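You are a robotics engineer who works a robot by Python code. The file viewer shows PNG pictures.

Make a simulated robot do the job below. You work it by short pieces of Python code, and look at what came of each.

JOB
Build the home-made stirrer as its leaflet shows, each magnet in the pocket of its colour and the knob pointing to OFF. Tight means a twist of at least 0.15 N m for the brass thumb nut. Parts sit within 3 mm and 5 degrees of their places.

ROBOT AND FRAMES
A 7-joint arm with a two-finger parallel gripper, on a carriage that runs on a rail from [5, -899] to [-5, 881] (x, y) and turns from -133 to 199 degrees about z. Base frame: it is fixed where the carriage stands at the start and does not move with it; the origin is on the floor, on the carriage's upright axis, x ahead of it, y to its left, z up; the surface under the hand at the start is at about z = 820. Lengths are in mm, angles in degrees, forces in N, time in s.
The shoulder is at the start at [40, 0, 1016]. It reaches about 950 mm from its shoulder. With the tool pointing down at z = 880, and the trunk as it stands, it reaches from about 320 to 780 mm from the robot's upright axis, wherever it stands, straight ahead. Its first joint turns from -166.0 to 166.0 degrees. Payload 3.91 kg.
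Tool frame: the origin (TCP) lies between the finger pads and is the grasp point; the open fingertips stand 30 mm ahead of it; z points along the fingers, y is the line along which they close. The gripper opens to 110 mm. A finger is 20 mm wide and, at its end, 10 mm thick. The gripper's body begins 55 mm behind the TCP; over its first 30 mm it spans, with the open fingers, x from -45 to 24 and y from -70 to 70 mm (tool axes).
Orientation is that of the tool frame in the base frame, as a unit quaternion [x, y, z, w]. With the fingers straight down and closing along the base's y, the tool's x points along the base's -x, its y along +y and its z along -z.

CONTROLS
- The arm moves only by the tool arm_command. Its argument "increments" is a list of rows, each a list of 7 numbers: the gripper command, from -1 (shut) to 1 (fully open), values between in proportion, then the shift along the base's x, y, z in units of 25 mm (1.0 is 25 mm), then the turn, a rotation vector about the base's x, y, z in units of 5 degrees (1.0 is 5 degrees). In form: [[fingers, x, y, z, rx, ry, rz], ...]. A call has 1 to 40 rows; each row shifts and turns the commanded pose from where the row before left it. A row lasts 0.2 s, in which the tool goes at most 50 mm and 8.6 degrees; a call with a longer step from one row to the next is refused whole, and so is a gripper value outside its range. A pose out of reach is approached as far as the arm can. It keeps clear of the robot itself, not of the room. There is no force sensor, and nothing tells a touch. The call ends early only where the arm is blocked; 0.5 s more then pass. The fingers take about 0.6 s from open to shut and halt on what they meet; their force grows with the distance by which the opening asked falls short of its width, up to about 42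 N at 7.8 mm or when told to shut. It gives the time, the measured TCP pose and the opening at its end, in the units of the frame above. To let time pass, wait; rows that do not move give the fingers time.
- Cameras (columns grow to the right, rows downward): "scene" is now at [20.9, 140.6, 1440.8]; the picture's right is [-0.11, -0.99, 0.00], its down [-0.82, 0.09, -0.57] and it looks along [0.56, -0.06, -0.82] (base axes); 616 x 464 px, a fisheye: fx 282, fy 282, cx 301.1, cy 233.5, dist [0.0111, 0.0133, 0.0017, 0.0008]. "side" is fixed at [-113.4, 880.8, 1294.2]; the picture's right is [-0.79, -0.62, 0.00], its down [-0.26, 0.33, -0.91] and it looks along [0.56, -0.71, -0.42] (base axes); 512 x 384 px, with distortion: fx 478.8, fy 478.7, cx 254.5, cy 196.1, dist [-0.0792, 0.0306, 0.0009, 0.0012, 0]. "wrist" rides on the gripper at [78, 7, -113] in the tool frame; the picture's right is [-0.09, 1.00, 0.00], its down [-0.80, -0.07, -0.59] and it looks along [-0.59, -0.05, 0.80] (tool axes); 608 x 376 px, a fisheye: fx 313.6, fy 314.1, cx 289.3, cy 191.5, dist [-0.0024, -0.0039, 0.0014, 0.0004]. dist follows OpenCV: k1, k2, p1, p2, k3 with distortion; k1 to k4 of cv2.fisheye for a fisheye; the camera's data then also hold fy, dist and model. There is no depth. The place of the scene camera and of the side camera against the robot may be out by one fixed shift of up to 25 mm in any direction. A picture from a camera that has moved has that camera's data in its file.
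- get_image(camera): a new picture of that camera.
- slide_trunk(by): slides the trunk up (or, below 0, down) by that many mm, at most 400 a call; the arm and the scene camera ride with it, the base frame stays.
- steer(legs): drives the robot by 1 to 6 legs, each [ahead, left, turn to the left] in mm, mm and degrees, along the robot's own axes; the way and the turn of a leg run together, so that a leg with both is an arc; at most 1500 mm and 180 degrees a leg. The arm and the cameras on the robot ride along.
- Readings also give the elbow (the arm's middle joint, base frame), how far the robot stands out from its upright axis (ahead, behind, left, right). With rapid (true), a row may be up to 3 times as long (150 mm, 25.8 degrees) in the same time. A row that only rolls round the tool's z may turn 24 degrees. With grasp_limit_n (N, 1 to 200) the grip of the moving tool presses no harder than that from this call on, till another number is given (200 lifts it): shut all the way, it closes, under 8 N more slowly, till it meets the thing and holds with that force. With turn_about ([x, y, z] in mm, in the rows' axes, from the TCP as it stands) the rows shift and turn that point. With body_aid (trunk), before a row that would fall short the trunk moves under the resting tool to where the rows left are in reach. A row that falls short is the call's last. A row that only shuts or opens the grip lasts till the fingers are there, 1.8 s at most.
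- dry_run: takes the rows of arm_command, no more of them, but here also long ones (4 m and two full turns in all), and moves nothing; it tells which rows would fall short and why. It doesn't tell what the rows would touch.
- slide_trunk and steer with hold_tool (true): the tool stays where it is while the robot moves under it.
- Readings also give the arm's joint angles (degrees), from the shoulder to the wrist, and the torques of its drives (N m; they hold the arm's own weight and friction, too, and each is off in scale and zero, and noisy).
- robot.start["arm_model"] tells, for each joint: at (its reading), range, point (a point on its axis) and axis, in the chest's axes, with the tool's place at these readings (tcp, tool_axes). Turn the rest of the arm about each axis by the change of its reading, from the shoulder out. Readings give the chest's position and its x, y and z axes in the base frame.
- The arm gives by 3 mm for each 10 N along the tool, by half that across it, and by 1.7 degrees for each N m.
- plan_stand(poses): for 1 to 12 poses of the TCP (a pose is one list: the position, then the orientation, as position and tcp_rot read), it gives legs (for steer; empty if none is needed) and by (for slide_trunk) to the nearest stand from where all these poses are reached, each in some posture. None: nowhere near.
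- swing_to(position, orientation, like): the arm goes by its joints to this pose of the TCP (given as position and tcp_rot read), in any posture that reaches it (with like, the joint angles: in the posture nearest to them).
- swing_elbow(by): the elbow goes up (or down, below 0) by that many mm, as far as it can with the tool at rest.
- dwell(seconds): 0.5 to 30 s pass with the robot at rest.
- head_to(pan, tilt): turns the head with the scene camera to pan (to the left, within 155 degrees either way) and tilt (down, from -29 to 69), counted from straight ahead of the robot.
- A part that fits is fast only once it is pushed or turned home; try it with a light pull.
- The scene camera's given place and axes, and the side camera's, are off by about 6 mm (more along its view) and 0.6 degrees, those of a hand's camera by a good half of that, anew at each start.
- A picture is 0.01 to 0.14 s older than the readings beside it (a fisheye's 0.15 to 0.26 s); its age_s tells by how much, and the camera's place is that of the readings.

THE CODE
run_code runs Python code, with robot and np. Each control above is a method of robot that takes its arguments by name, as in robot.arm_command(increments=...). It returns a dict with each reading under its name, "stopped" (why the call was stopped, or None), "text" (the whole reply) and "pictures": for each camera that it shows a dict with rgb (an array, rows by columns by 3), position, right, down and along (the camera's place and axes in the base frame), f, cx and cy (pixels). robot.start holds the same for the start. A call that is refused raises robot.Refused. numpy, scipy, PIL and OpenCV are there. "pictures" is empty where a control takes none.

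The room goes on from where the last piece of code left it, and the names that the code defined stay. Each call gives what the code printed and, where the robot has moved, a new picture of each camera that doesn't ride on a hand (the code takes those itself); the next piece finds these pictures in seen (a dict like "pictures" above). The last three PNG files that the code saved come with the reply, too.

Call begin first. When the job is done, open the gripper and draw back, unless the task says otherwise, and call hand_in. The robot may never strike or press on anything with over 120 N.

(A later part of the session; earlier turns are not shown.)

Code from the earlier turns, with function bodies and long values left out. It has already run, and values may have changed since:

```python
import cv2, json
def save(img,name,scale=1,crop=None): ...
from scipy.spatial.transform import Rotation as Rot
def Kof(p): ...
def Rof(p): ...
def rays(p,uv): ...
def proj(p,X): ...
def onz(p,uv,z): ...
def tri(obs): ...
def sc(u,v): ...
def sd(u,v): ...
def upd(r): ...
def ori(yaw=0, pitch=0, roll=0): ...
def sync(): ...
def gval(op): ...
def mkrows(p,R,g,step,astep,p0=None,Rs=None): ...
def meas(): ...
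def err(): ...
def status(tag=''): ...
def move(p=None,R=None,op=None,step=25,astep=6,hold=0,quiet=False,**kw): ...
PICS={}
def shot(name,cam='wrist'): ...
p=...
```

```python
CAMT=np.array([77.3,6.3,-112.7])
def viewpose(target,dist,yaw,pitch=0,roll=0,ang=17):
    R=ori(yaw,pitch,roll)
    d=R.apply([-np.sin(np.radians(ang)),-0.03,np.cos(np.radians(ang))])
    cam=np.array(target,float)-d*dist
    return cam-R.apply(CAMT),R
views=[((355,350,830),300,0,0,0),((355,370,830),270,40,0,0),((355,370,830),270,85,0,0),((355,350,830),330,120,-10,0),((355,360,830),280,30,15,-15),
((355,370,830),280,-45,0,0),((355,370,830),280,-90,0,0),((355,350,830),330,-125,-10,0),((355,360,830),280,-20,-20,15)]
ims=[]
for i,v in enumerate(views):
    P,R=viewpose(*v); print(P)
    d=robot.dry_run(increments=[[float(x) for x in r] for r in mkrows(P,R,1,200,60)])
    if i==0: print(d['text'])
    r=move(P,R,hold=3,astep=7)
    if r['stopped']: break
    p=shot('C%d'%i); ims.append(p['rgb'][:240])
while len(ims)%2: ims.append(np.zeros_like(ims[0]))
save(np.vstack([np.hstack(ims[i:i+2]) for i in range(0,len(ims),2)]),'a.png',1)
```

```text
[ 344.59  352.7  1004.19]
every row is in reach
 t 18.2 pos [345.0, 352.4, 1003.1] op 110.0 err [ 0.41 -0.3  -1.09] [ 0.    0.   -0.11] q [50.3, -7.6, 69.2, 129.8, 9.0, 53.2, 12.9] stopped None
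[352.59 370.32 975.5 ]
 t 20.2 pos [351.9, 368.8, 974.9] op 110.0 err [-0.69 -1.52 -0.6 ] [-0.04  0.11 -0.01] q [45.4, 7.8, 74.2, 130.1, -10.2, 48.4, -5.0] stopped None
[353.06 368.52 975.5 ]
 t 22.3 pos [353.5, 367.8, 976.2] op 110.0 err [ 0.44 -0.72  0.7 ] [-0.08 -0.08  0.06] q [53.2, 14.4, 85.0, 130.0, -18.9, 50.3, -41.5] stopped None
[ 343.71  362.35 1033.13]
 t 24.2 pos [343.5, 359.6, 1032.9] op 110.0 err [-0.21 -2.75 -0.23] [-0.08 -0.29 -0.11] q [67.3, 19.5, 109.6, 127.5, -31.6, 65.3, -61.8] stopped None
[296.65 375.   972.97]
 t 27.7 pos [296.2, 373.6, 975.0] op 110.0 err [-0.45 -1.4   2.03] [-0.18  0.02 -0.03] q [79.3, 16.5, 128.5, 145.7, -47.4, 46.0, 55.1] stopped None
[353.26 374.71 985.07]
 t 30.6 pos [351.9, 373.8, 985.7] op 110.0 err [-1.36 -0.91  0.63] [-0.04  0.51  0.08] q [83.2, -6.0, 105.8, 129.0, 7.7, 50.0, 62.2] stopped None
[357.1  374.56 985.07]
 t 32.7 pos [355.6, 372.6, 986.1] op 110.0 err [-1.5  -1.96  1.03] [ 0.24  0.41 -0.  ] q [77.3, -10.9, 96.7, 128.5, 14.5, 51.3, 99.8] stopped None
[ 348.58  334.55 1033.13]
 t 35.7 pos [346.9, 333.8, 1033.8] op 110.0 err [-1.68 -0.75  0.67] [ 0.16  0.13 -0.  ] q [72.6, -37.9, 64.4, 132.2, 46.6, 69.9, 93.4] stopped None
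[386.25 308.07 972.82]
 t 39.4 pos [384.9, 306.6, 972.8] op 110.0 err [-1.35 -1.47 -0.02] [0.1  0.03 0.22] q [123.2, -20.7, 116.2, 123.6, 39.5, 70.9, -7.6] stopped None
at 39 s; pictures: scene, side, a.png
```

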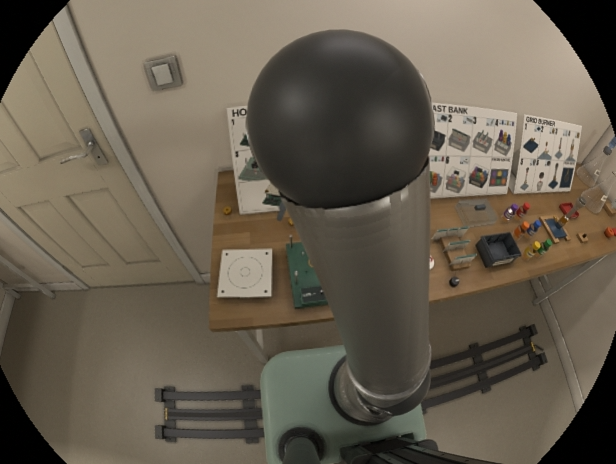

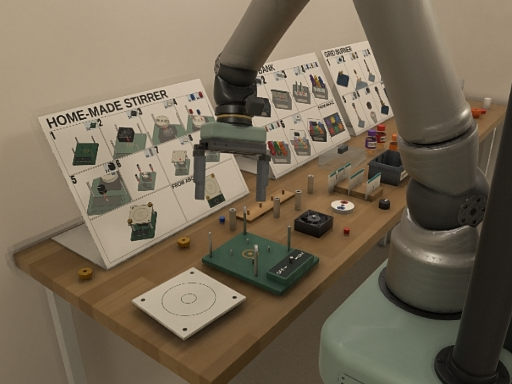

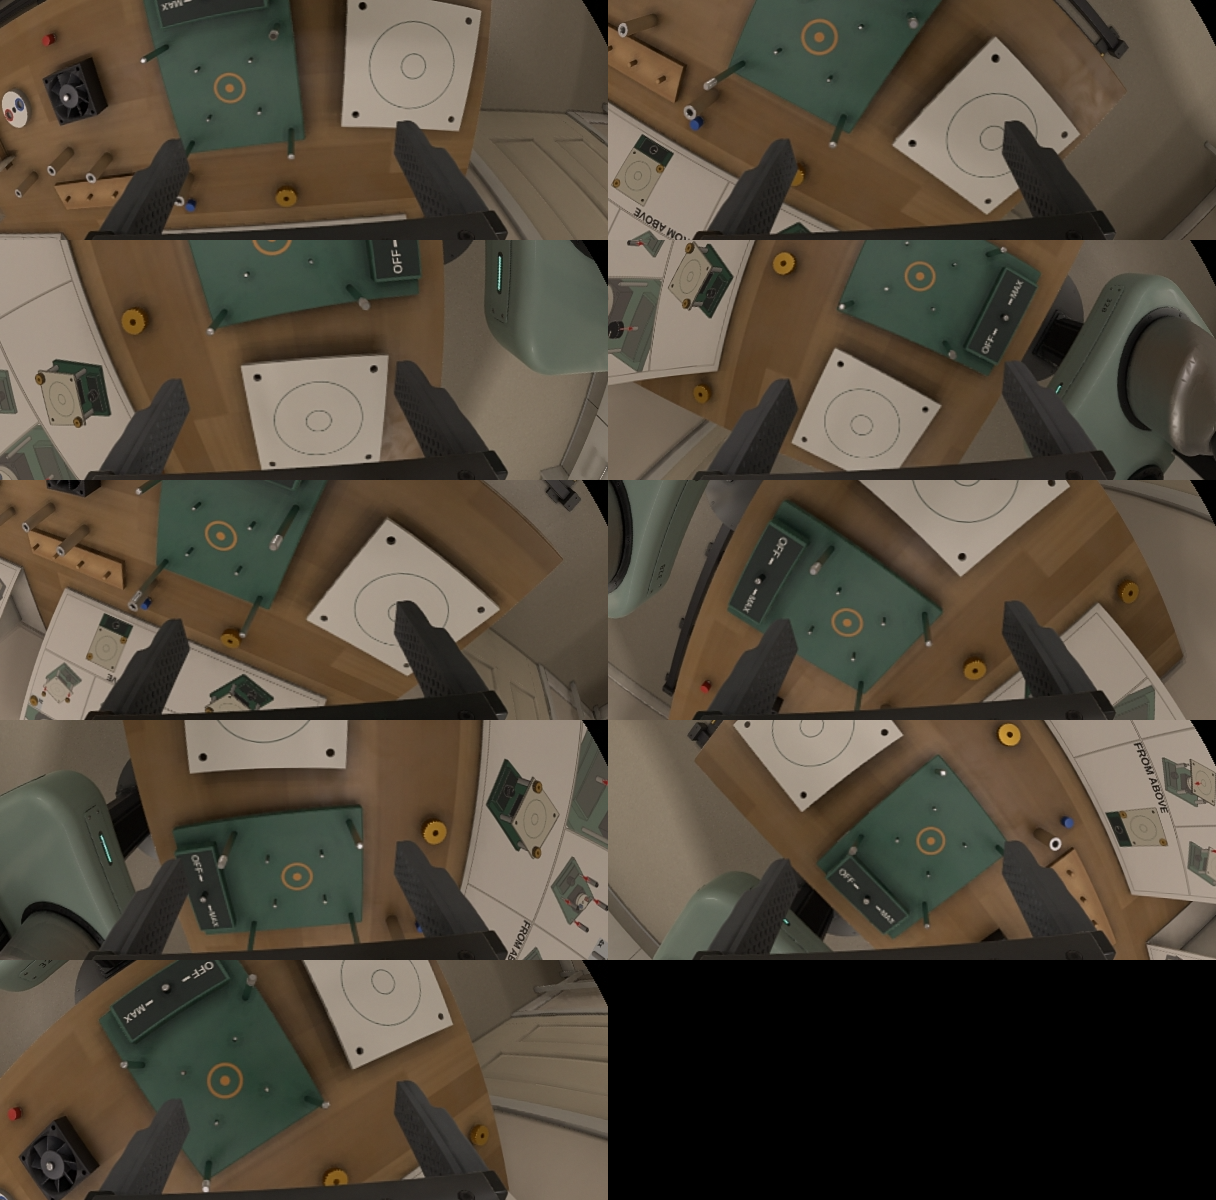

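```python
def ortho(p,c,half=20,res=0.25,interp=cv2.INTER_CUBIC,hy=None):
    # top view: up=+x, left=+y ; c=(x,y,z)
    hy=half if hy is None else hy
    n=int(round(2*half/res))+1; m=int(round(2*hy/res))+1
    xs=c[0]+half-np.arange(n)*res; ys=c[1]+hy-np.arange(m)*res
    X,Y=np.meshgrid(xs,ys,indexing='ij')
    uv=proj(p,np.c_[X.ravel(),Y.ravel(),np.full(X.size,c[2])]).astype(np.float32).reshape(n,m,2)
    return cv2.remap(p['rgb'],uv[...,0],uv[...,1],interp),X,Y
ims=[]
for k in ['V0','C0','C3','C6']:
    im,X,Y=ortho(PICS[k],(390,380,830),170,0.6,hy=180); ims.append(im)
save(np.vstack([np.hstack(ims[:2]),np.hstack(ims[2:])]),'a.png')
```

```text
at 39 s; pictures: a.png
```

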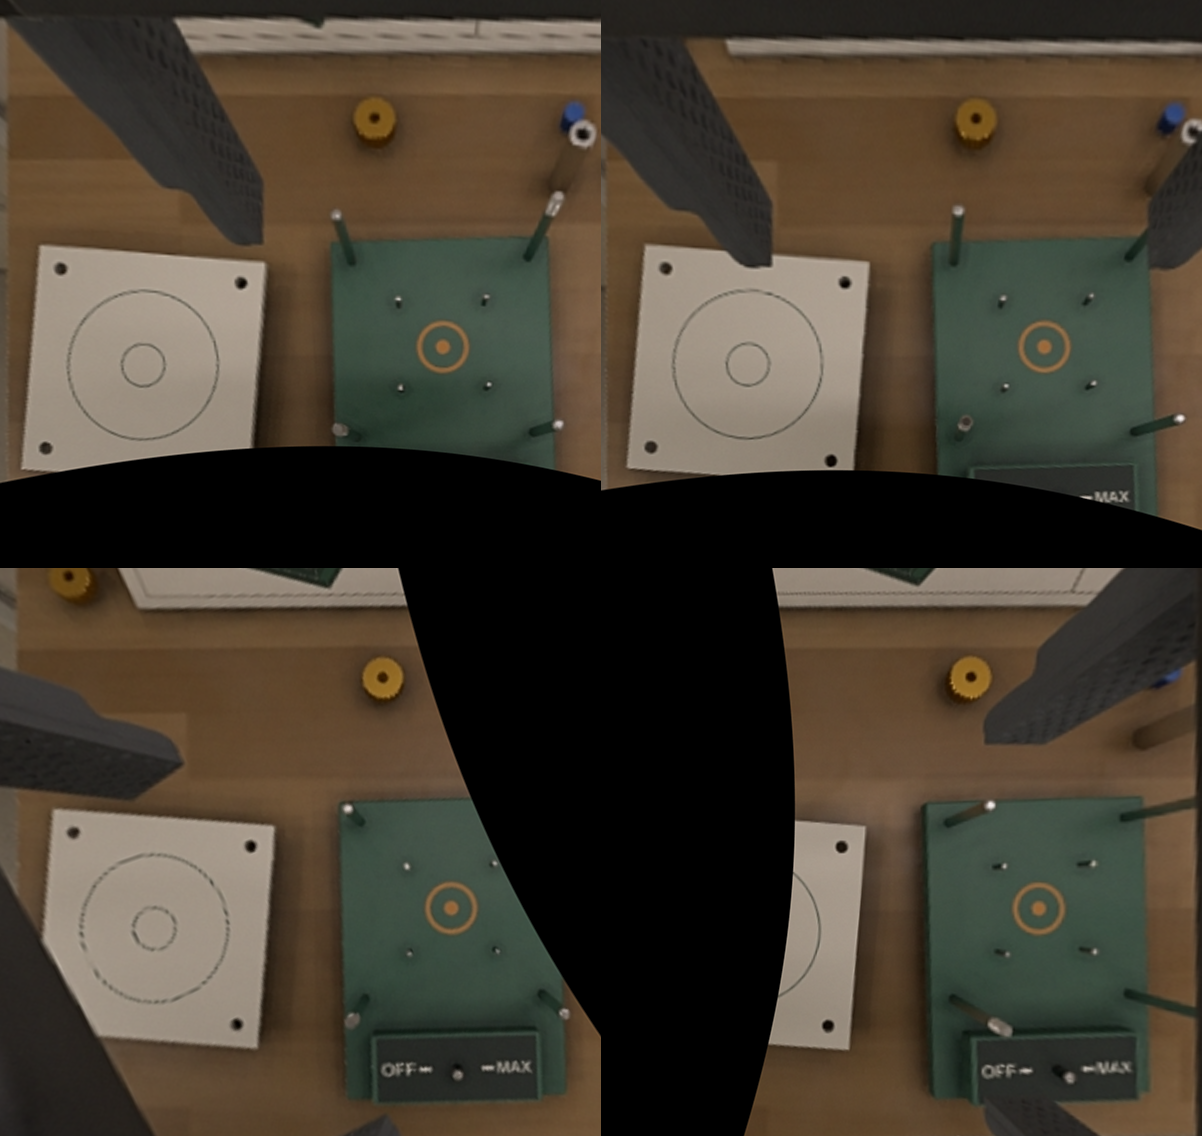

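```python
from scipy.optimize import least_squares
def tmpl(kind,res):
    R_={'orange':19,'hole':6.5,'pc':17,'nut':7}[kind]
    n=int(R_/res); g=np.arange(-n,n+1)*res; r=np.hypot(*np.meshgrid(g,g))
    if kind=='orange': t=((r<4)|((r>13)&(r<15.5))).astype(np.float32)
    if kind=='hole': t=(r>3.5).astype(np.float32)
    if kind=='nut': t=(r>3.0).astype(np.float32)
    if kind=='pc': t=1-(abs(r-12.8)<0.6).astype(np.float32)
    return cv2.GaussianBlur(t,(0,0),0.7/res),R_
def detect(p,c,kind,search=8,res=0.25):
    t,R_=tmpl(kind,res)
    uv=proj(p,c)[0]
    if not(8<uv[0]<600 and 8<uv[1]<225): return None
    im,X,Y=ortho(p,c,R_+search,res); im=im.astype(np.float32)
    ch=im[...,0]-im[...,1]*0.5 if kind=='orange' else im[...,:2].mean(2)
    if kind=='hole':
        ch=np.clip(ch/np.median(ch),0.5,1.1)
    m=cv2.matchTemplate(ch.astype(np.float32),t,cv2.TM_CCOEFF_NORMED)
    i,j=np.unravel_index(m.argmax(),m.shape)
    if i in(0,m.shape[0]-1) or j in (0,m.shape[1]-1): return None
    di=0.5*(m[i-1,j]-m[i+1,j])/(m[i-1,j]-2*m[i,j]+m[i+1,j]); dj=0.5*(m[i,j-1]-m[i,j+1])/(m[i,j-1]-2*m[i,j]+m[i,j+1])
    h=t.shape[0]//2
    P=np.array([X[0,0]-(i+di+h)*res,Y[0,0]-(j+dj+h)*res,c[2]])
    return proj(p,P)[0],m[i,j],P
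FE={'orange':([351.8,292,830],'orange'),'h1':([398.6,519,836],'hole'),'h2':([390.2,412,836],'hole'),'h3':([291.2,528,836],'hole'),'h4':([283.4,421,836],'hole'),'pc':([341,470,836],'pc'),'nB':([490,334,831],'nut'),'nA':([550,519,831],'nut')}
names=['V0']+['C%d'%i for i in range(9)]
OBS=[]
for k in names:
    s=k+': '
    for f,(c,kind) in FE.items():
        d=detect(PICS[k],c,kind)
        if d is not None:
            s+='%s %.2f %s | '%(f,d[1],np.round(d[2][:2],1))
            if d[1]>{'orange':.8,'hole':.85,'pc':.6,'nut':.7}[kind]: OBS.append((k,f,d[0]))
    print(s)
print(len(OBS))
```

```text
V0: orange 0.97 [352.1 294.5] | h1 0.97 [396.5 519.2] | h2 0.97 [388.2 413.3] | h3 0.96 [291.1 528. ] | pc 0.86 [339.9 470.8] | nB 0.99 [488.8 335.4] | nA 0.33 [553.1 518.1] | 
C0: orange 0.97 [352.2 294.2] | h1 0.97 [396.4 518. ] | h2 0.97 [388.1 412.7] | h3 0.97 [291.4 526.7] | pc 0.84 [340.1 469.7] | nB 0.99 [488.4 335.3] | nA 0.39 [544.7 523.5] | 
C1: orange 0.98 [353.4 291.7] | h1 0.98 [397.  516.6] | h2 0.97 [389.2 411. ] | h3 0.97 [291.4 525.5] | h4 0.96 [283.6 419.4] | pc 0.27 [340.4 468.7] | 
C2: h2 0.97 [391.1 407.6] | h3 0.94 [294.1 520.7] | h4 0.95 [285.8 416.1] | pc 0.80 [342.6 464.5] | nB 0.99 [492.3 329.8] | 
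C3: orange 0.97 [356.3 289.5] | h1 0.98 [400.8 512.4] | h2 0.98 [392.7 408. ] | h4 0.98 [287.8 416.1] | pc 0.83 [344.4 464.6] | nB 0.98 [494.1 330.6] | nA 0.99 [554.8 518.4] | 
C4: orange 0.96 [352.3 291.6] | h1 0.28 [392.9 524.7] | h2 0.97 [387.3 409.9] | h3 0.96 [291.3 523.2] | h4 0.96 [283.4 418.3] | pc 0.22 [340.2 477.1] | nB 0.97 [486.6 332.6] | 
C5: orange 0.97 [353.8 295.1] | h2 0.97 [390.3 414.7] | nB 0.99 [492.2 336.8] | 
C6: orange 0.96 [355.9 297.6] | h2 0.97 [392.3 416.6] | h4 0.97 [287.2 424.6] | nB 0.99 [494.4 338.7] | 
C7: orange 0.96 [358.9 295.7] | h2 0.97 [395.4 414.4] | h3 0.75 [297.9 527.3] | h4 0.97 [290.5 422.4] | pc 0.17 [346.9 471.4] | nB 0.98 [497.5 336.4] | 
C8: orange 0.98 [351.5 296. ] | h1 0.96 [396.8 522.7] | h2 0.97 [388.4 415.7] | pc 0.93 [339.5 473.8] | nB 0.44 [489.8 337.1] | 
49
at 39 s; pictures: none, as the robot has not moved
```

```python
RCT=Rot.from_rotvec(np.radians([-27.62,-30.15,91.46]))  # nominal camera in tool
def withpose(p,pos,Rw):
    q=dict(p); q['position']=pos; M=Rw.as_matrix().T; q['right'],q['down'],q['along']=M; return q
def givenpose(p): return np.array(p['position'],float),Rot.from_matrix(Rof(p).T)
def BA(OBS,FE0,sp=0.6,sr=0.1,spx=0.15,verbose=True):
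    ks=sorted({o[0] for o in OBS}); fs=sorted({o[1] for o in OBS})
    def unpack(x):
        return x[:6],x[6:6+3*len(fs)].reshape(-1,3),x[6+3*len(fs):].reshape(-1,6)
    def cams(x):
        h,F,D=unpack(x); out={}
        for k,d in zip(ks,D):
            pos,Rw=givenpose(PICS[k]); Rt=Rw*RCT.inv()
            out[k]=withpose(PICS[k],pos+Rt.apply(h[:3])+d[:3],Rot.from_rotvec(np.radians(d[3:]))*Rw*Rot.from_rotvec(np.radians(h[3:])))
        return out
    def res(x):
        h,F,D=unpack(x); C=cams(x); r=[]
        for k in ks:
            oo=[o for o in OBS if o[0]==k]
            r.append(((proj(C[k],[F[fs.index(o[1])] for o in oo])-np.array([o[2] for o in oo]))/spx).ravel())
        r.append((D[:,:3]/sp).ravel()); r.append((D[:,3:]/sr).ravel()); r.append(h[:3]/5); r.append(h[3:]/0.7)
        return np.concatenate(r)
    x0=np.r_[np.zeros(6),np.array([FE0[f] for f in fs],float).ravel(),np.zeros(6*len(ks))]
    s=least_squares(res,x0,loss='soft_l1',f_scale=2)
    h,F,D=unpack(s.x); cov=np.linalg.inv(s.jac.T@s.jac); sd_=np.sqrt(np.diag(cov))
    C=cams(s.x)
    if verbose:
        print('h',h,'sd',sd_[:6],'px rms',np.sqrt(np.mean(s.fun[:2*len(OBS)]**2))*spx)
        for i,f in enumerate(fs): print(f,F[i],sd_[6+3*i:9+3*i])
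        for k,d in zip(ks,D):
            p=PICS[k]; pos,Rw=givenpose(p)
            print(k,d,' tcp-cam diff',p['tcp']+p['tR'].apply(CAMT)-pos,np.degrees((p['tR']*RCT*Rw.inv()).as_rotvec()))
    return h,dict(zip(fs,F)),dict(zip(ks,D)),C
h,F,D,C=BA(OBS,{f:v[0] for f,v in FE.items()})
```

```text
code11:25: RuntimeWarning: invalid value encountered in sqrt
  h,F,D=unpack(s.x); cov=np.linalg.inv(s.jac.T@s.jac); sd_=np.sqrt(np.diag(cov))
h [-2.89  1.37  3.32 -0.5  -0.37 -0.18] sd [0.72 0.56 2.21 0.08 0.18 0.25] px rms 0.04642457247973702
h1 [399.51 515.07 837.11] [0.94 1.29 1.5 ]
h2 [391.38 411.22 837.42] [0.48 0.53 1.35]
h3 [295.8  523.12 837.13] [0.99 1.36 1.42]
h4 [287.81 419.21 837.58] [0.65 0.67 1.33]
nA [559.5  529.13 820.58] [nan nan nan]
nB [491.38 334.53 832.61] [1.05 0.75 1.44]
orange [355.43 294.38 833.14] [0.43 0.52 1.36]
pc [343.65 467.15 837.78] [0.64 0.92 1.44]
C0 [-0.45 -0.05  0.76  0.02  0.    0.03]  tcp-cam diff [-0.79 -0.45 -1.3 ] [-0.03 -0.04  0.09]
C1 [-0.19 -0.38 -0.84 -0.05  0.02 -0.1 ]  tcp-cam diff [ 0.34 -0.77 -1.65] [0.06 0.03 0.07]
C2 [-0.07  0.38 -0.08  0.02 -0.01  0.05]  tcp-cam diff [ 0.31  2.9  -0.31] [ 0.01 -0.04  0.11]
C3 [ 0.19 -0.08  0.19 -0.04 -0.03 -0.04]  tcp-cam diff [-0.12  0.11 -0.6 ] [-0.   -0.01 -0.15]
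C4 [ 0.31  0.07  0.32  0.04 -0.    0.05]  tcp-cam diff [1.39 0.14 1.36] [ 0.11 -0.07 -0.01]
C5 [ 0.04  0.05 -0.82  0.05  0.04 -0.02]  tcp-cam diff [-0.68 -0.88 -0.89] [-0.07  0.21  0.16]
C6 [ 0.29 -0.68  0.12 -0.07  0.01 -0.01]  tcp-cam diff [-0.7  -1.98 -0.12] [-0.09  0.15 -0.02]
C7 [-0.06  0.4   0.27  0.04  0.03  0.  ]  tcp-cam diff [-2.12  1.47 -0.35] [-0.02  0.01  0.05]
C8 [ 0.38 -0.12 -0.33 -0.04 -0.05  0.02]  tcp-cam diff [ 0.47 -0.55 -1.93] [ 0.02  0.04 -0.01]
V0 [-0.46  0.36  0.25  0.03 -0.02  0.02]  tcp-cam diff [-0.79  1.05 -1.2 ] [ 0.03 -0.02  0.11]
at 39 s; pictures: none, as the robot has not moved
```

```python
r=move([420,280,1100],ori(0,0),hold=0)
r=upd(robot.swing_to(position=[420,0,1110],orientation=[0,1,0,0],like=[30,5,0,105,0,70,-30])); print(r['text']); sync()
r=upd(robot.steer(legs=[[0,335,0]])); print(r['text']); sync()
```

```text
t 41.1 pos [418.9, 277.1, 1101.5] op 110.0 err [-1.1 -2.9  1.5] [0.11 0.   0.23] q [100.9, 2.3, 110.7, 111.4, -2.2, 69.6, 9.8] stopped None
time: 44.8
position: [419.8, -0.4, 1109.1]
tcp_rot: [-0.002, 1.0, 0.001, 0.0]
opening: 110.0
joint angles: [30.1, 7.7, -0.2, 99.9, 0.1, 72.5, -30.9]
joint torques: [-1.31, -12.0, -0.36, -8.69, -0.39, 0.12, 0.2]
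elbow: [116.7, 183.1, 1386.2]
trunk travel left (down, up): [-461.0, 129.0]
robot x, y, heading: [-3.2, 227.4, -0.2]
stands out: [476.0, 209.0, 866.0, 1338.0]
chest position: [-1.3, 226.4, 1015.4]
chest axes: [[1.0, -0.009, 0.0], [0.009, 1.0, -0.0001], [0.0, 0.0001, 1.0]]
head pan, tilt: [-6.1, 55.6]
time: 47.1
position: [417.5, 326.6, 1109.7]
tcp_rot: [-0.002, 1.0, 0.001, 0.0]
opening: 110.0
joint angles: [30.1, 7.8, -0.2, 99.8, 0.1, 72.5, -30.9]
joint torques: [-1.18, -12.68, -0.59, -8.52, -0.18, 0.18, 0.08]
elbow: [111.5, 507.3, 1387.4]
trunk travel left (down, up): [-461.0, 129.0]
robot x, y, heading: [-3.7, 556.5, -0.5]
stands out: [477.0, 209.0, 539.0, 1664.0]
chest position: [-3.7, 554.2, 1014.3]
chest axes: [[1.0, -0.0075, -0.0001], [0.0075, 1.0, 0.0], [0.0001, 0.0, 1.0]]
head pan, tilt: [-6.1, 55.6]
at 47 s; pictures: scene, side
```

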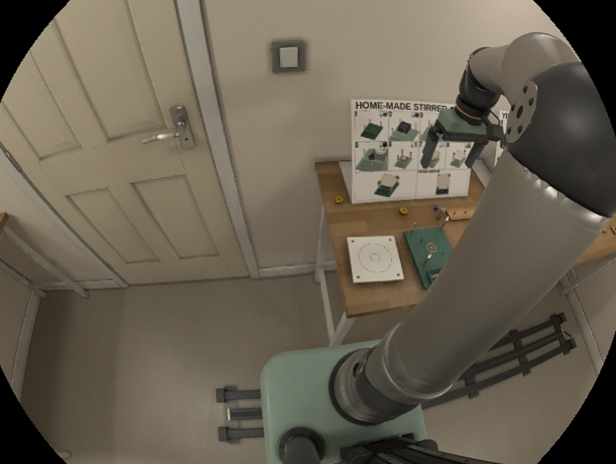

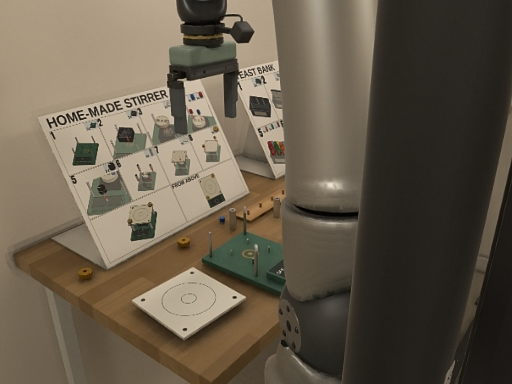

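```python
move([350,460,960],ori(0,0),hold=2)
ims=[]
for op in [110,80,50,20,0]:
    move(op=op,hold=4)
    p=shot('F%d'%op); ims.append(p['rgb'][:240])
ims.append(np.zeros_like(ims[0]))
save(np.vstack([np.hstack(ims[i:i+2]) for i in range(0,len(ims),2)]),'a.png',1)
save(np.hstack([PICS['F0']['rgb'][70:240,200:370],PICS['F20']['rgb'][70:240,200:370]]),'b.png',4)
```

```text
t 49.4 pos [350.1, 462.7, 959.6] op 110.0 err [ 0.1  2.7 -0.4] [0.11 0.   0.23] q [21.7, 1.5, 5.9, 133.9, -0.1, 44.6, -16.3] stopped None
 t 50.5 pos [350.2, 462.5, 960.0] op 110.0 err [0.2 2.5 0. ] [0.11 0.   0.23] q [21.8, 1.5, 5.9, 133.9, -0.1, 44.7, -16.4] stopped None
 t 51.9 pos [350.2, 462.4, 959.9] op 80.0 err [ 0.2  2.4 -0.1] [ 0.11  0.   -0.23] q [21.7, 1.5, 5.8, 133.9, -0.1, 44.7, -16.0] stopped None
 t 53.3 pos [350.2, 462.4, 959.9] op 49.9 err [ 0.2  2.4 -0.1] [ 0.11  0.   -0.23] q [21.7, 1.5, 5.8, 133.9, -0.1, 44.7, -15.9] stopped None
 t 54.7 pos [350.2, 462.4, 959.9] op 19.9 err [ 0.2  2.4 -0.1] [ 0.11  0.   -0.23] q [21.7, 1.5, 5.8, 133.9, -0.1, 44.7, -16.0] stopped None
 t 56.1 pos [350.2, 462.4, 959.9] op 0.1 err [ 0.2  2.4 -0.1] [ 0.11  0.   -0.23] q [21.7, 1.5, 5.8, 133.9, -0.1, 44.7, -16.0] stopped None
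at 56 s; pictures: scene, side, a.png, b.png
```

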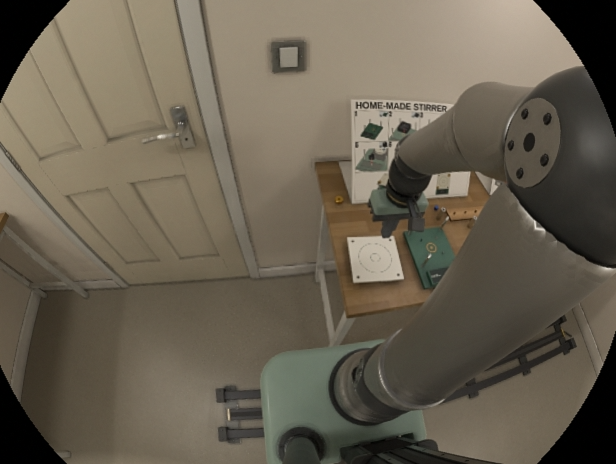

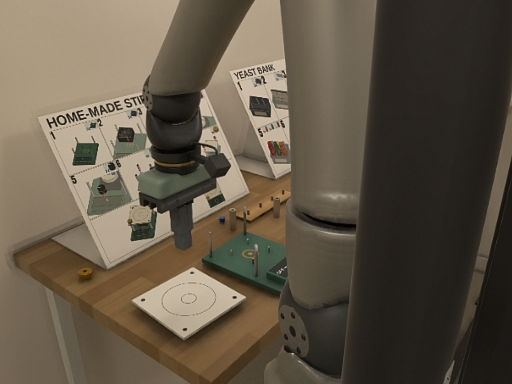

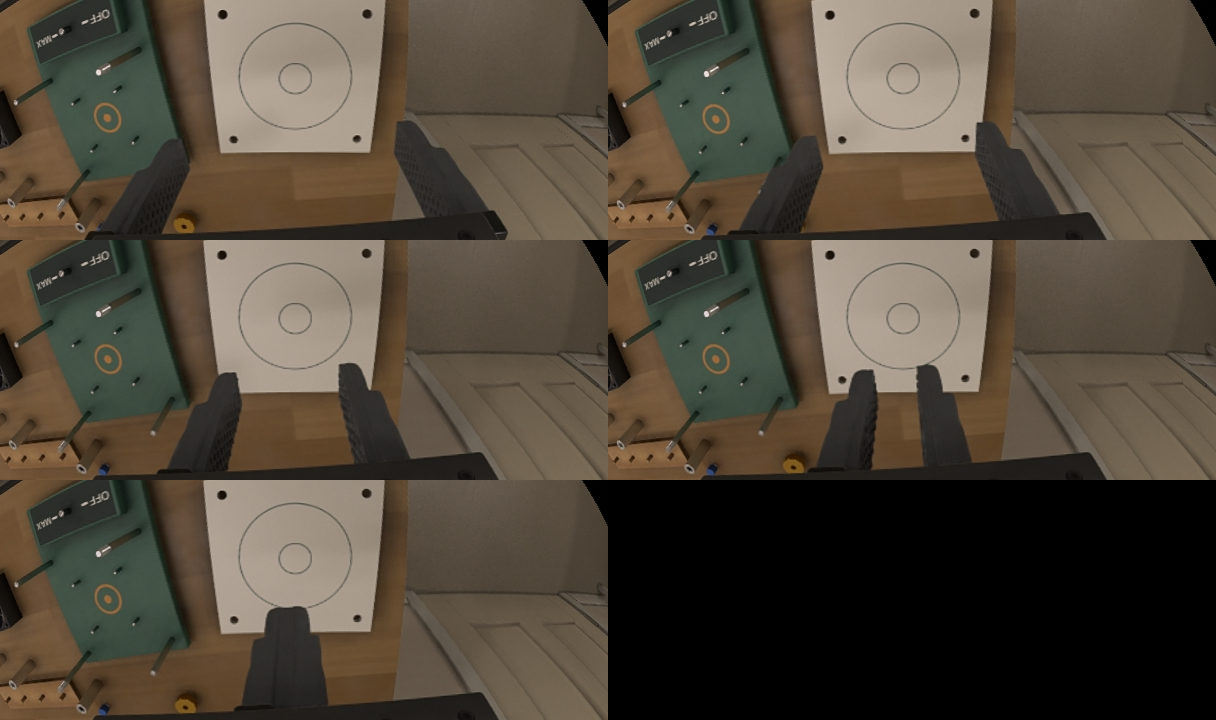

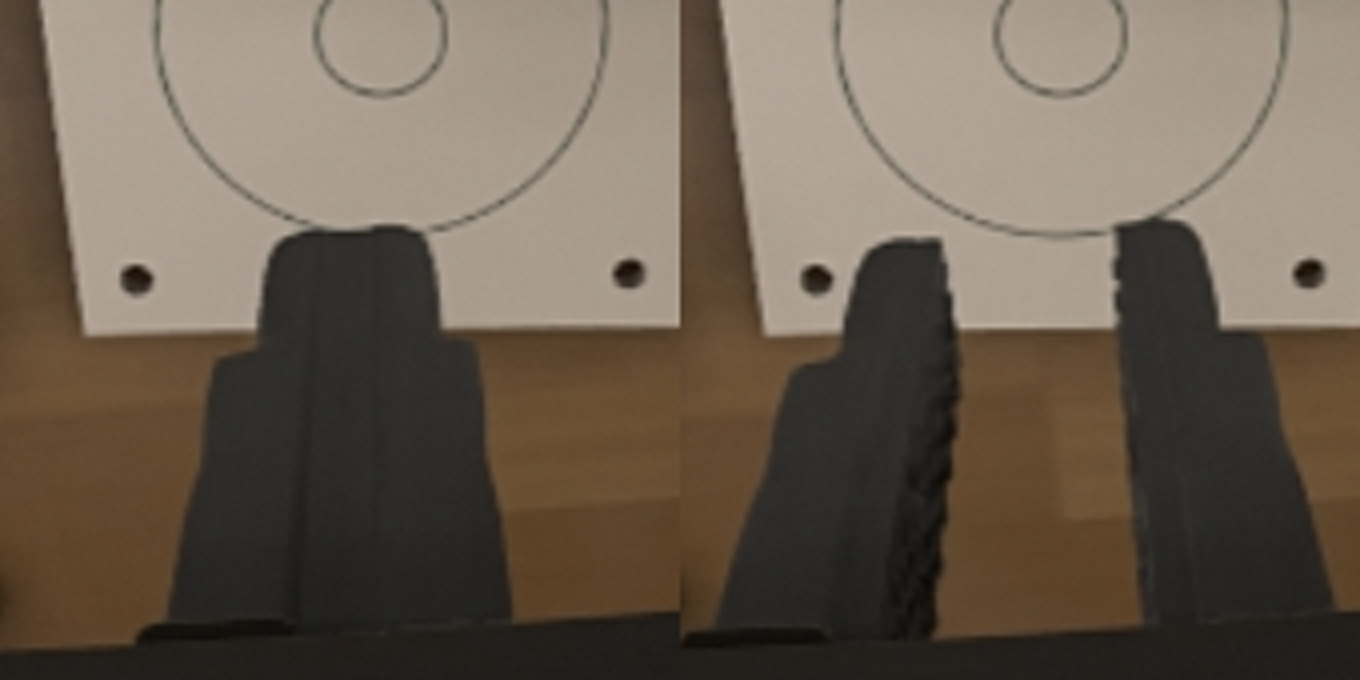

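```python
cs=np.array([p['tR'].inv().apply(np.array(p['position'])-p['tcp']) for k,p in PICS.items() if k not in('tmp','F80','F50','F20','F0')]); print(cs.mean(0),cs.std(0),len(cs))
rs=np.array([np.degrees((p['tR'].inv()*Rot.from_matrix(Rof(p).T)).as_rotvec()) for k,p in PICS.items()]); print(rs.mean(0),rs.std(0))
CAMT=np.array([77.6,6.6,-112.7]); RCT=Rot.from_rotvec(np.radians(rs.mean(0)))
def toolcam(p,h): return withpose(p,CAMT+h[:3],RCT*Rot.from_rotvec(np.radians(h[3:])))
def zoom(p,c,half=30,s=8,marks=(),lines=(),hy=None,gamma=1.0):
    hy=half if hy is None else hy
    M=np.array([[s,0,(half-c[0])*s],[0,s,(hy-c[1])*s]],float)
    im=cv2.warpAffine(p['rgb'],M,(int(2*half*s),int(2*hy*s)),flags=cv2.INTER_CUBIC)
    if gamma!=1: im=(255*(im/255.)**gamma).astype(np.uint8)
    im=np.ascontiguousarray(im)
    for m in marks:
        q=M@np.r_[m[0],m[1],1]; cv2.circle(im,(int(round(q[0]*16)),int(round(q[1]*16))),40,(255,0,0),-1,cv2.LINE_AA,4)
    for L in lines:
        col=(0,255,0)
        if isinstance(L,tuple): L,col=L
        q=(np.c_[L,np.ones(len(L))]@M.T*16).round().astype(np.int32); cv2.polylines(im,[q],False,col,1,cv2.LINE_AA,4)
    return im
rowsi=[]
for sgn in(-1,1):
    row=[]
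    for op in[110,80,50,20]:
        p=PICS['F%d'%op]; tc=toolcam(p,h); y=sgn*p['op']/2
        pts=proj(tc,[[10,y,10],[10,y,30],[-10,y,30],[-10,y,10]])
        row.append(zoom(p,pts[1]+[0,8],20,8,lines=[pts,proj(tc,[[10,y,30],[10,y+sgn*10,30],[10,y+sgn*10,15]])],gamma=0.6))
        print(op,sgn,pts[1])
    rowsi.append(np.hstack(row))
save(np.vstack(rowsi),'a.png')
```

```text
[  77.69    6.68 -113.1 ] [1.09 0.97 0.72] 16
[-27.61 -30.14  91.51] [0.06 0.07 0.09]
110 -1 [180.98 137.16]
80 -1 [208.04 133.88]
50 -1 [236.77 130.77]
20 -1 [266.63 127.93]
110 1 [396.82 120.24]
80 1 [367.96 121.28]
50 1 [337.86 122.78]
20 1 [307.23 124.72]
at 56 s; pictures: a.png
```

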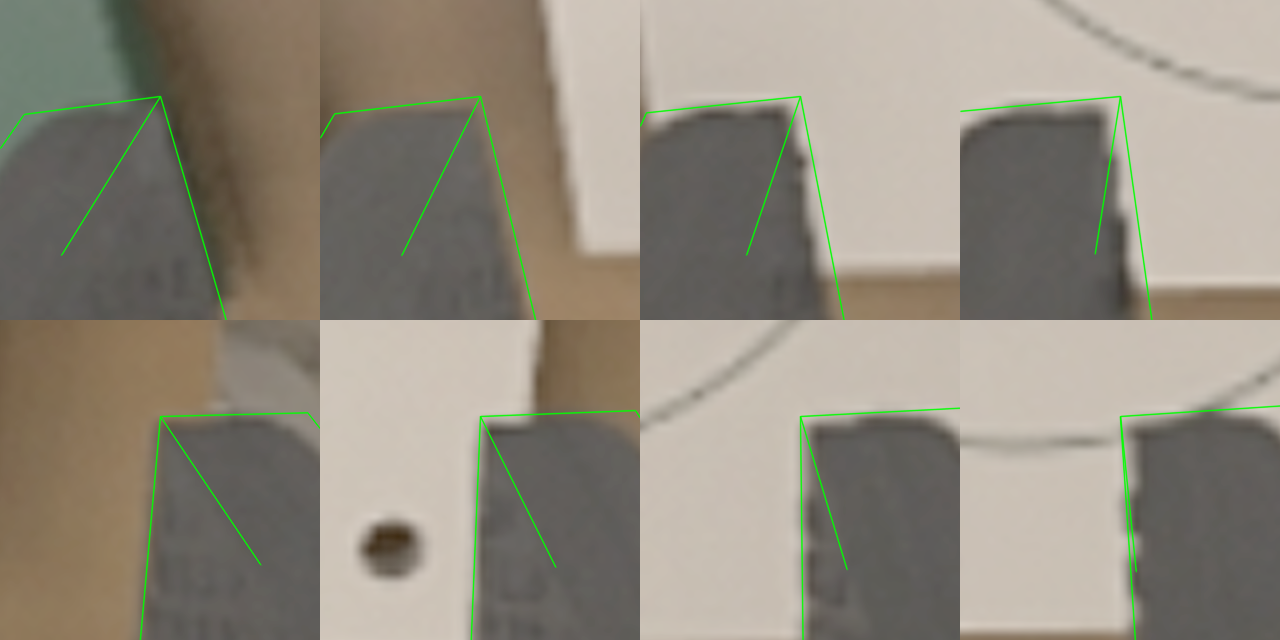

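```python
move(op=110,hold=1,quiet=True)
views=[((355,290,833),240,0,0,0),((330,290,833),240,-80,0,0),((360,130,830),260,-70,0,0),((440,150,830),270,0,0,0),((310,100,830),240,0,0,0),((300,0,830),260,0,0,0),((330,20,830),270,-90,0,0),((400,30,830),290,-30,10,0)]
ims=[]
for i,v in enumerate(views):
    P,R=viewpose(*v); 
    r=move(P,R,hold=3,astep=7)
    if r['stopped']: break
    p=shot('D%d'%i); ims.append(p['rgb'][:240])
while len(ims)%2: ims.append(np.zeros_like(ims[0]))
save(np.vstack([np.hstack(ims[i:i+2]) for i in range(0,len(ims),2)]),'a.png',1)
```

```text
t 59.4 pos [361.3, 292.3, 950.1] op 109.9 err [-1.13  1.7   0.29] [ 0.11  0.   -0.23] q [35.1, 14.4, -3.7, 119.0, 1.4, 46.7, -39.8] stopped None
 t 62.5 pos [332.3, 284.4, 949.0] op 109.9 err [ 0.42  1.61 -0.81] [-0.07 -0.09 -0.02] q [26.1, 12.7, -17.6, 122.2, 5.5, 45.7, 32.6] stopped None
 t 64.6 pos [363.2, 130.9, 965.4] op 109.9 err [ 1.53  1.98 -0.54] [ 0.23  0.12 -0.21] q [39.4, 29.0, -17.0, 94.7, 9.6, 57.9, 10.3] stopped None
 t 67.3 pos [439.1, 153.9, 975.5] op 109.9 err [ 0.44  2.4  -0.  ] [-0.11  0.34 -0.11] q [45.0, 32.1, 0.9, 86.1, -0.9, 61.9, -44.1] stopped None
 t 69.2 pos [316.9, 103.3, 947.9] op 109.9 err [-0.53  2.7   1.09] [-0.11  0.23 -0.11] q [56.7, 28.9, -1.1, 96.5, 0.3, 54.6, -58.1] stopped None
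 t 70.9 pos [302.2, 3.2, 966.1] op 109.9 err [0.62 2.   0.16] [-0.11  0.23 -0.11] q [62.6, 39.1, -1.9, 75.7, 1.0, 65.1, -64.7] stopped None
 t 74.2 pos [332.1, 22.5, 974.8] op 109.9 err [ 0.6   1.16 -0.7 ] [ 0.08  0.08 -0.4 ] q [47.5, 39.8, -21.3, 75.6, 14.6, 67.3, 19.9] stopped None
 t 76.7 pos [371.7, 49.2, 990.3] op 109.9 err [ 1.54 -0.45 -0.58] [ 0.22  0.08 -0.12] q [53.5, 32.4, -6.1, 83.8, 9.7, 55.7, -33.6] stopped None
at 77 s; pictures: scene, side, a.png
```

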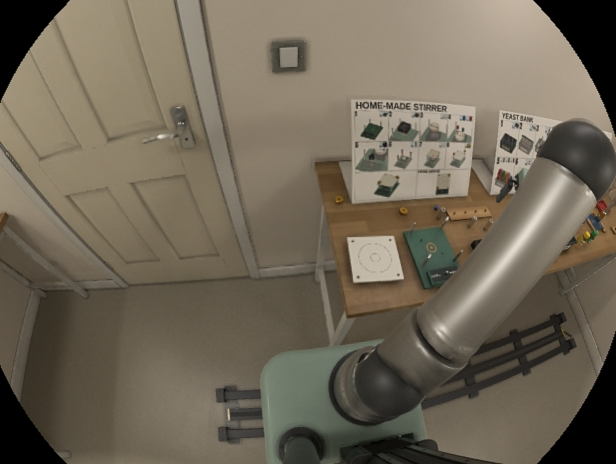

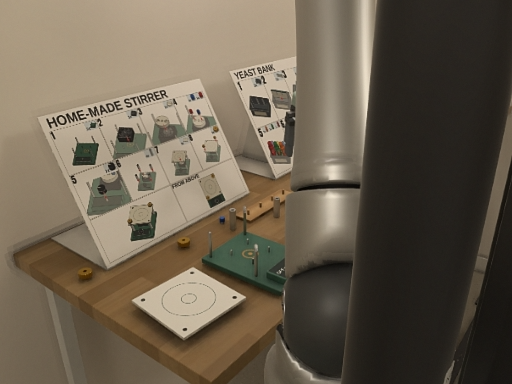

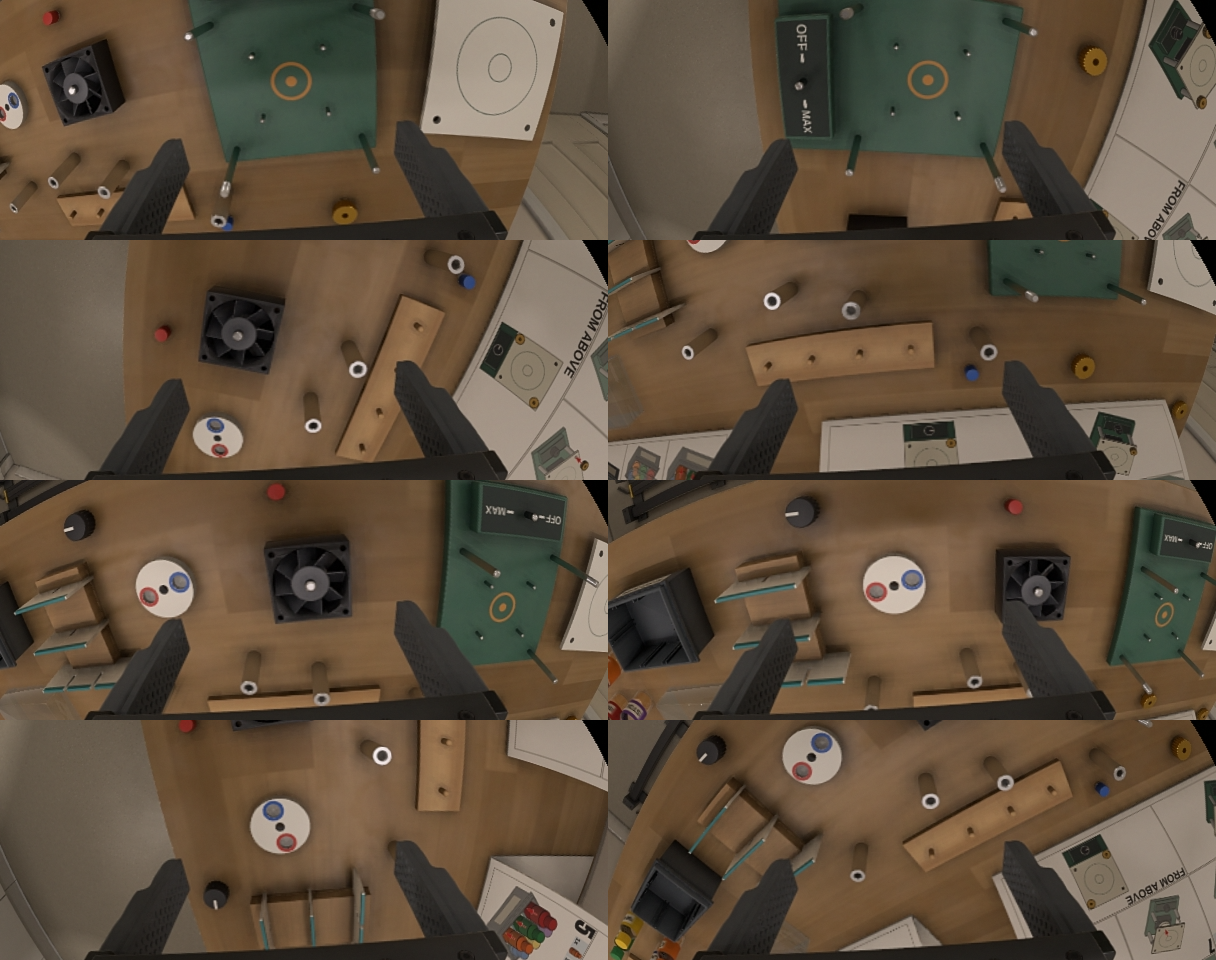

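```python
def pose_meas(p):
    pos,Rw=givenpose(p); Rt1=Rw*RCT.inv(); t1=pos-Rt1.apply(CAMT)
    Rt=Rot.from_rotvec(0.3*(p['tR']*Rt1.inv()).as_rotvec())*Rt1
    return 0.6*t1+0.4*p['tcp'],Rt
def camfrom(p,t,Rt,hh=None):
    hh=H if hh is None else hh
    q=withpose(p,t+Rt.apply(CAMT+hh[:3]),Rt*RCT*Rot.from_rotvec(np.radians(hh[3:]))); q['t']=t; q['Rt']=Rt; return q
H=h.copy(); H[2]=2.3
CAM={}
def cam(k):
    if k in CAM: return CAM[k]
    return camfrom(PICS[k],*pose_meas(PICS[k]))
def tile(ims,n,name,labels=None):
    ims=[np.ascontiguousarray(i) for i in ims]
    if labels:
        for i,l in zip(ims,labels): cv2.putText(i,str(l),(4,16),0,0.55,(255,255,0),1,cv2.LINE_AA)
    while len(ims)%n: ims.append(np.zeros_like(ims[0]))
    save(np.vstack([np.hstack(ims[i:i+n]) for i in range(0,len(ims),n)]),name)
def zat(k,X,half=30,s=6,**kw):
    c=cam(k); return zoom(c,proj(c,X)[0],half,s,**kw)
tile([zat('D4',[326,115,845],55,4,gamma=.6),zat('D2',[326,115,845],55,4,gamma=.6),zat('D0',[326,115,845],55,4,gamma=.6),
      zat('D4',[322,0,830],44,5),zat('D5',[322,0,830],44,5),zat('D6',[322,0,830],44,5)],3,'a.png')
tile([zat('D5',[250,-68,835],22,10,gamma=.6),zat('D6',[250,-68,835],22,10,gamma=.6),zat('D7',[250,-68,835],22,10,gamma=.6),
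      zat('D1',[258,288,848],22,10,gamma=.6),zat('C8',[258,288,848],22,10,gamma=.6),zat('F110',[258,288,848],22,10,gamma=.6)],3,'b.png')
```

```text
at 77 s; pictures: a.png, b.png
```

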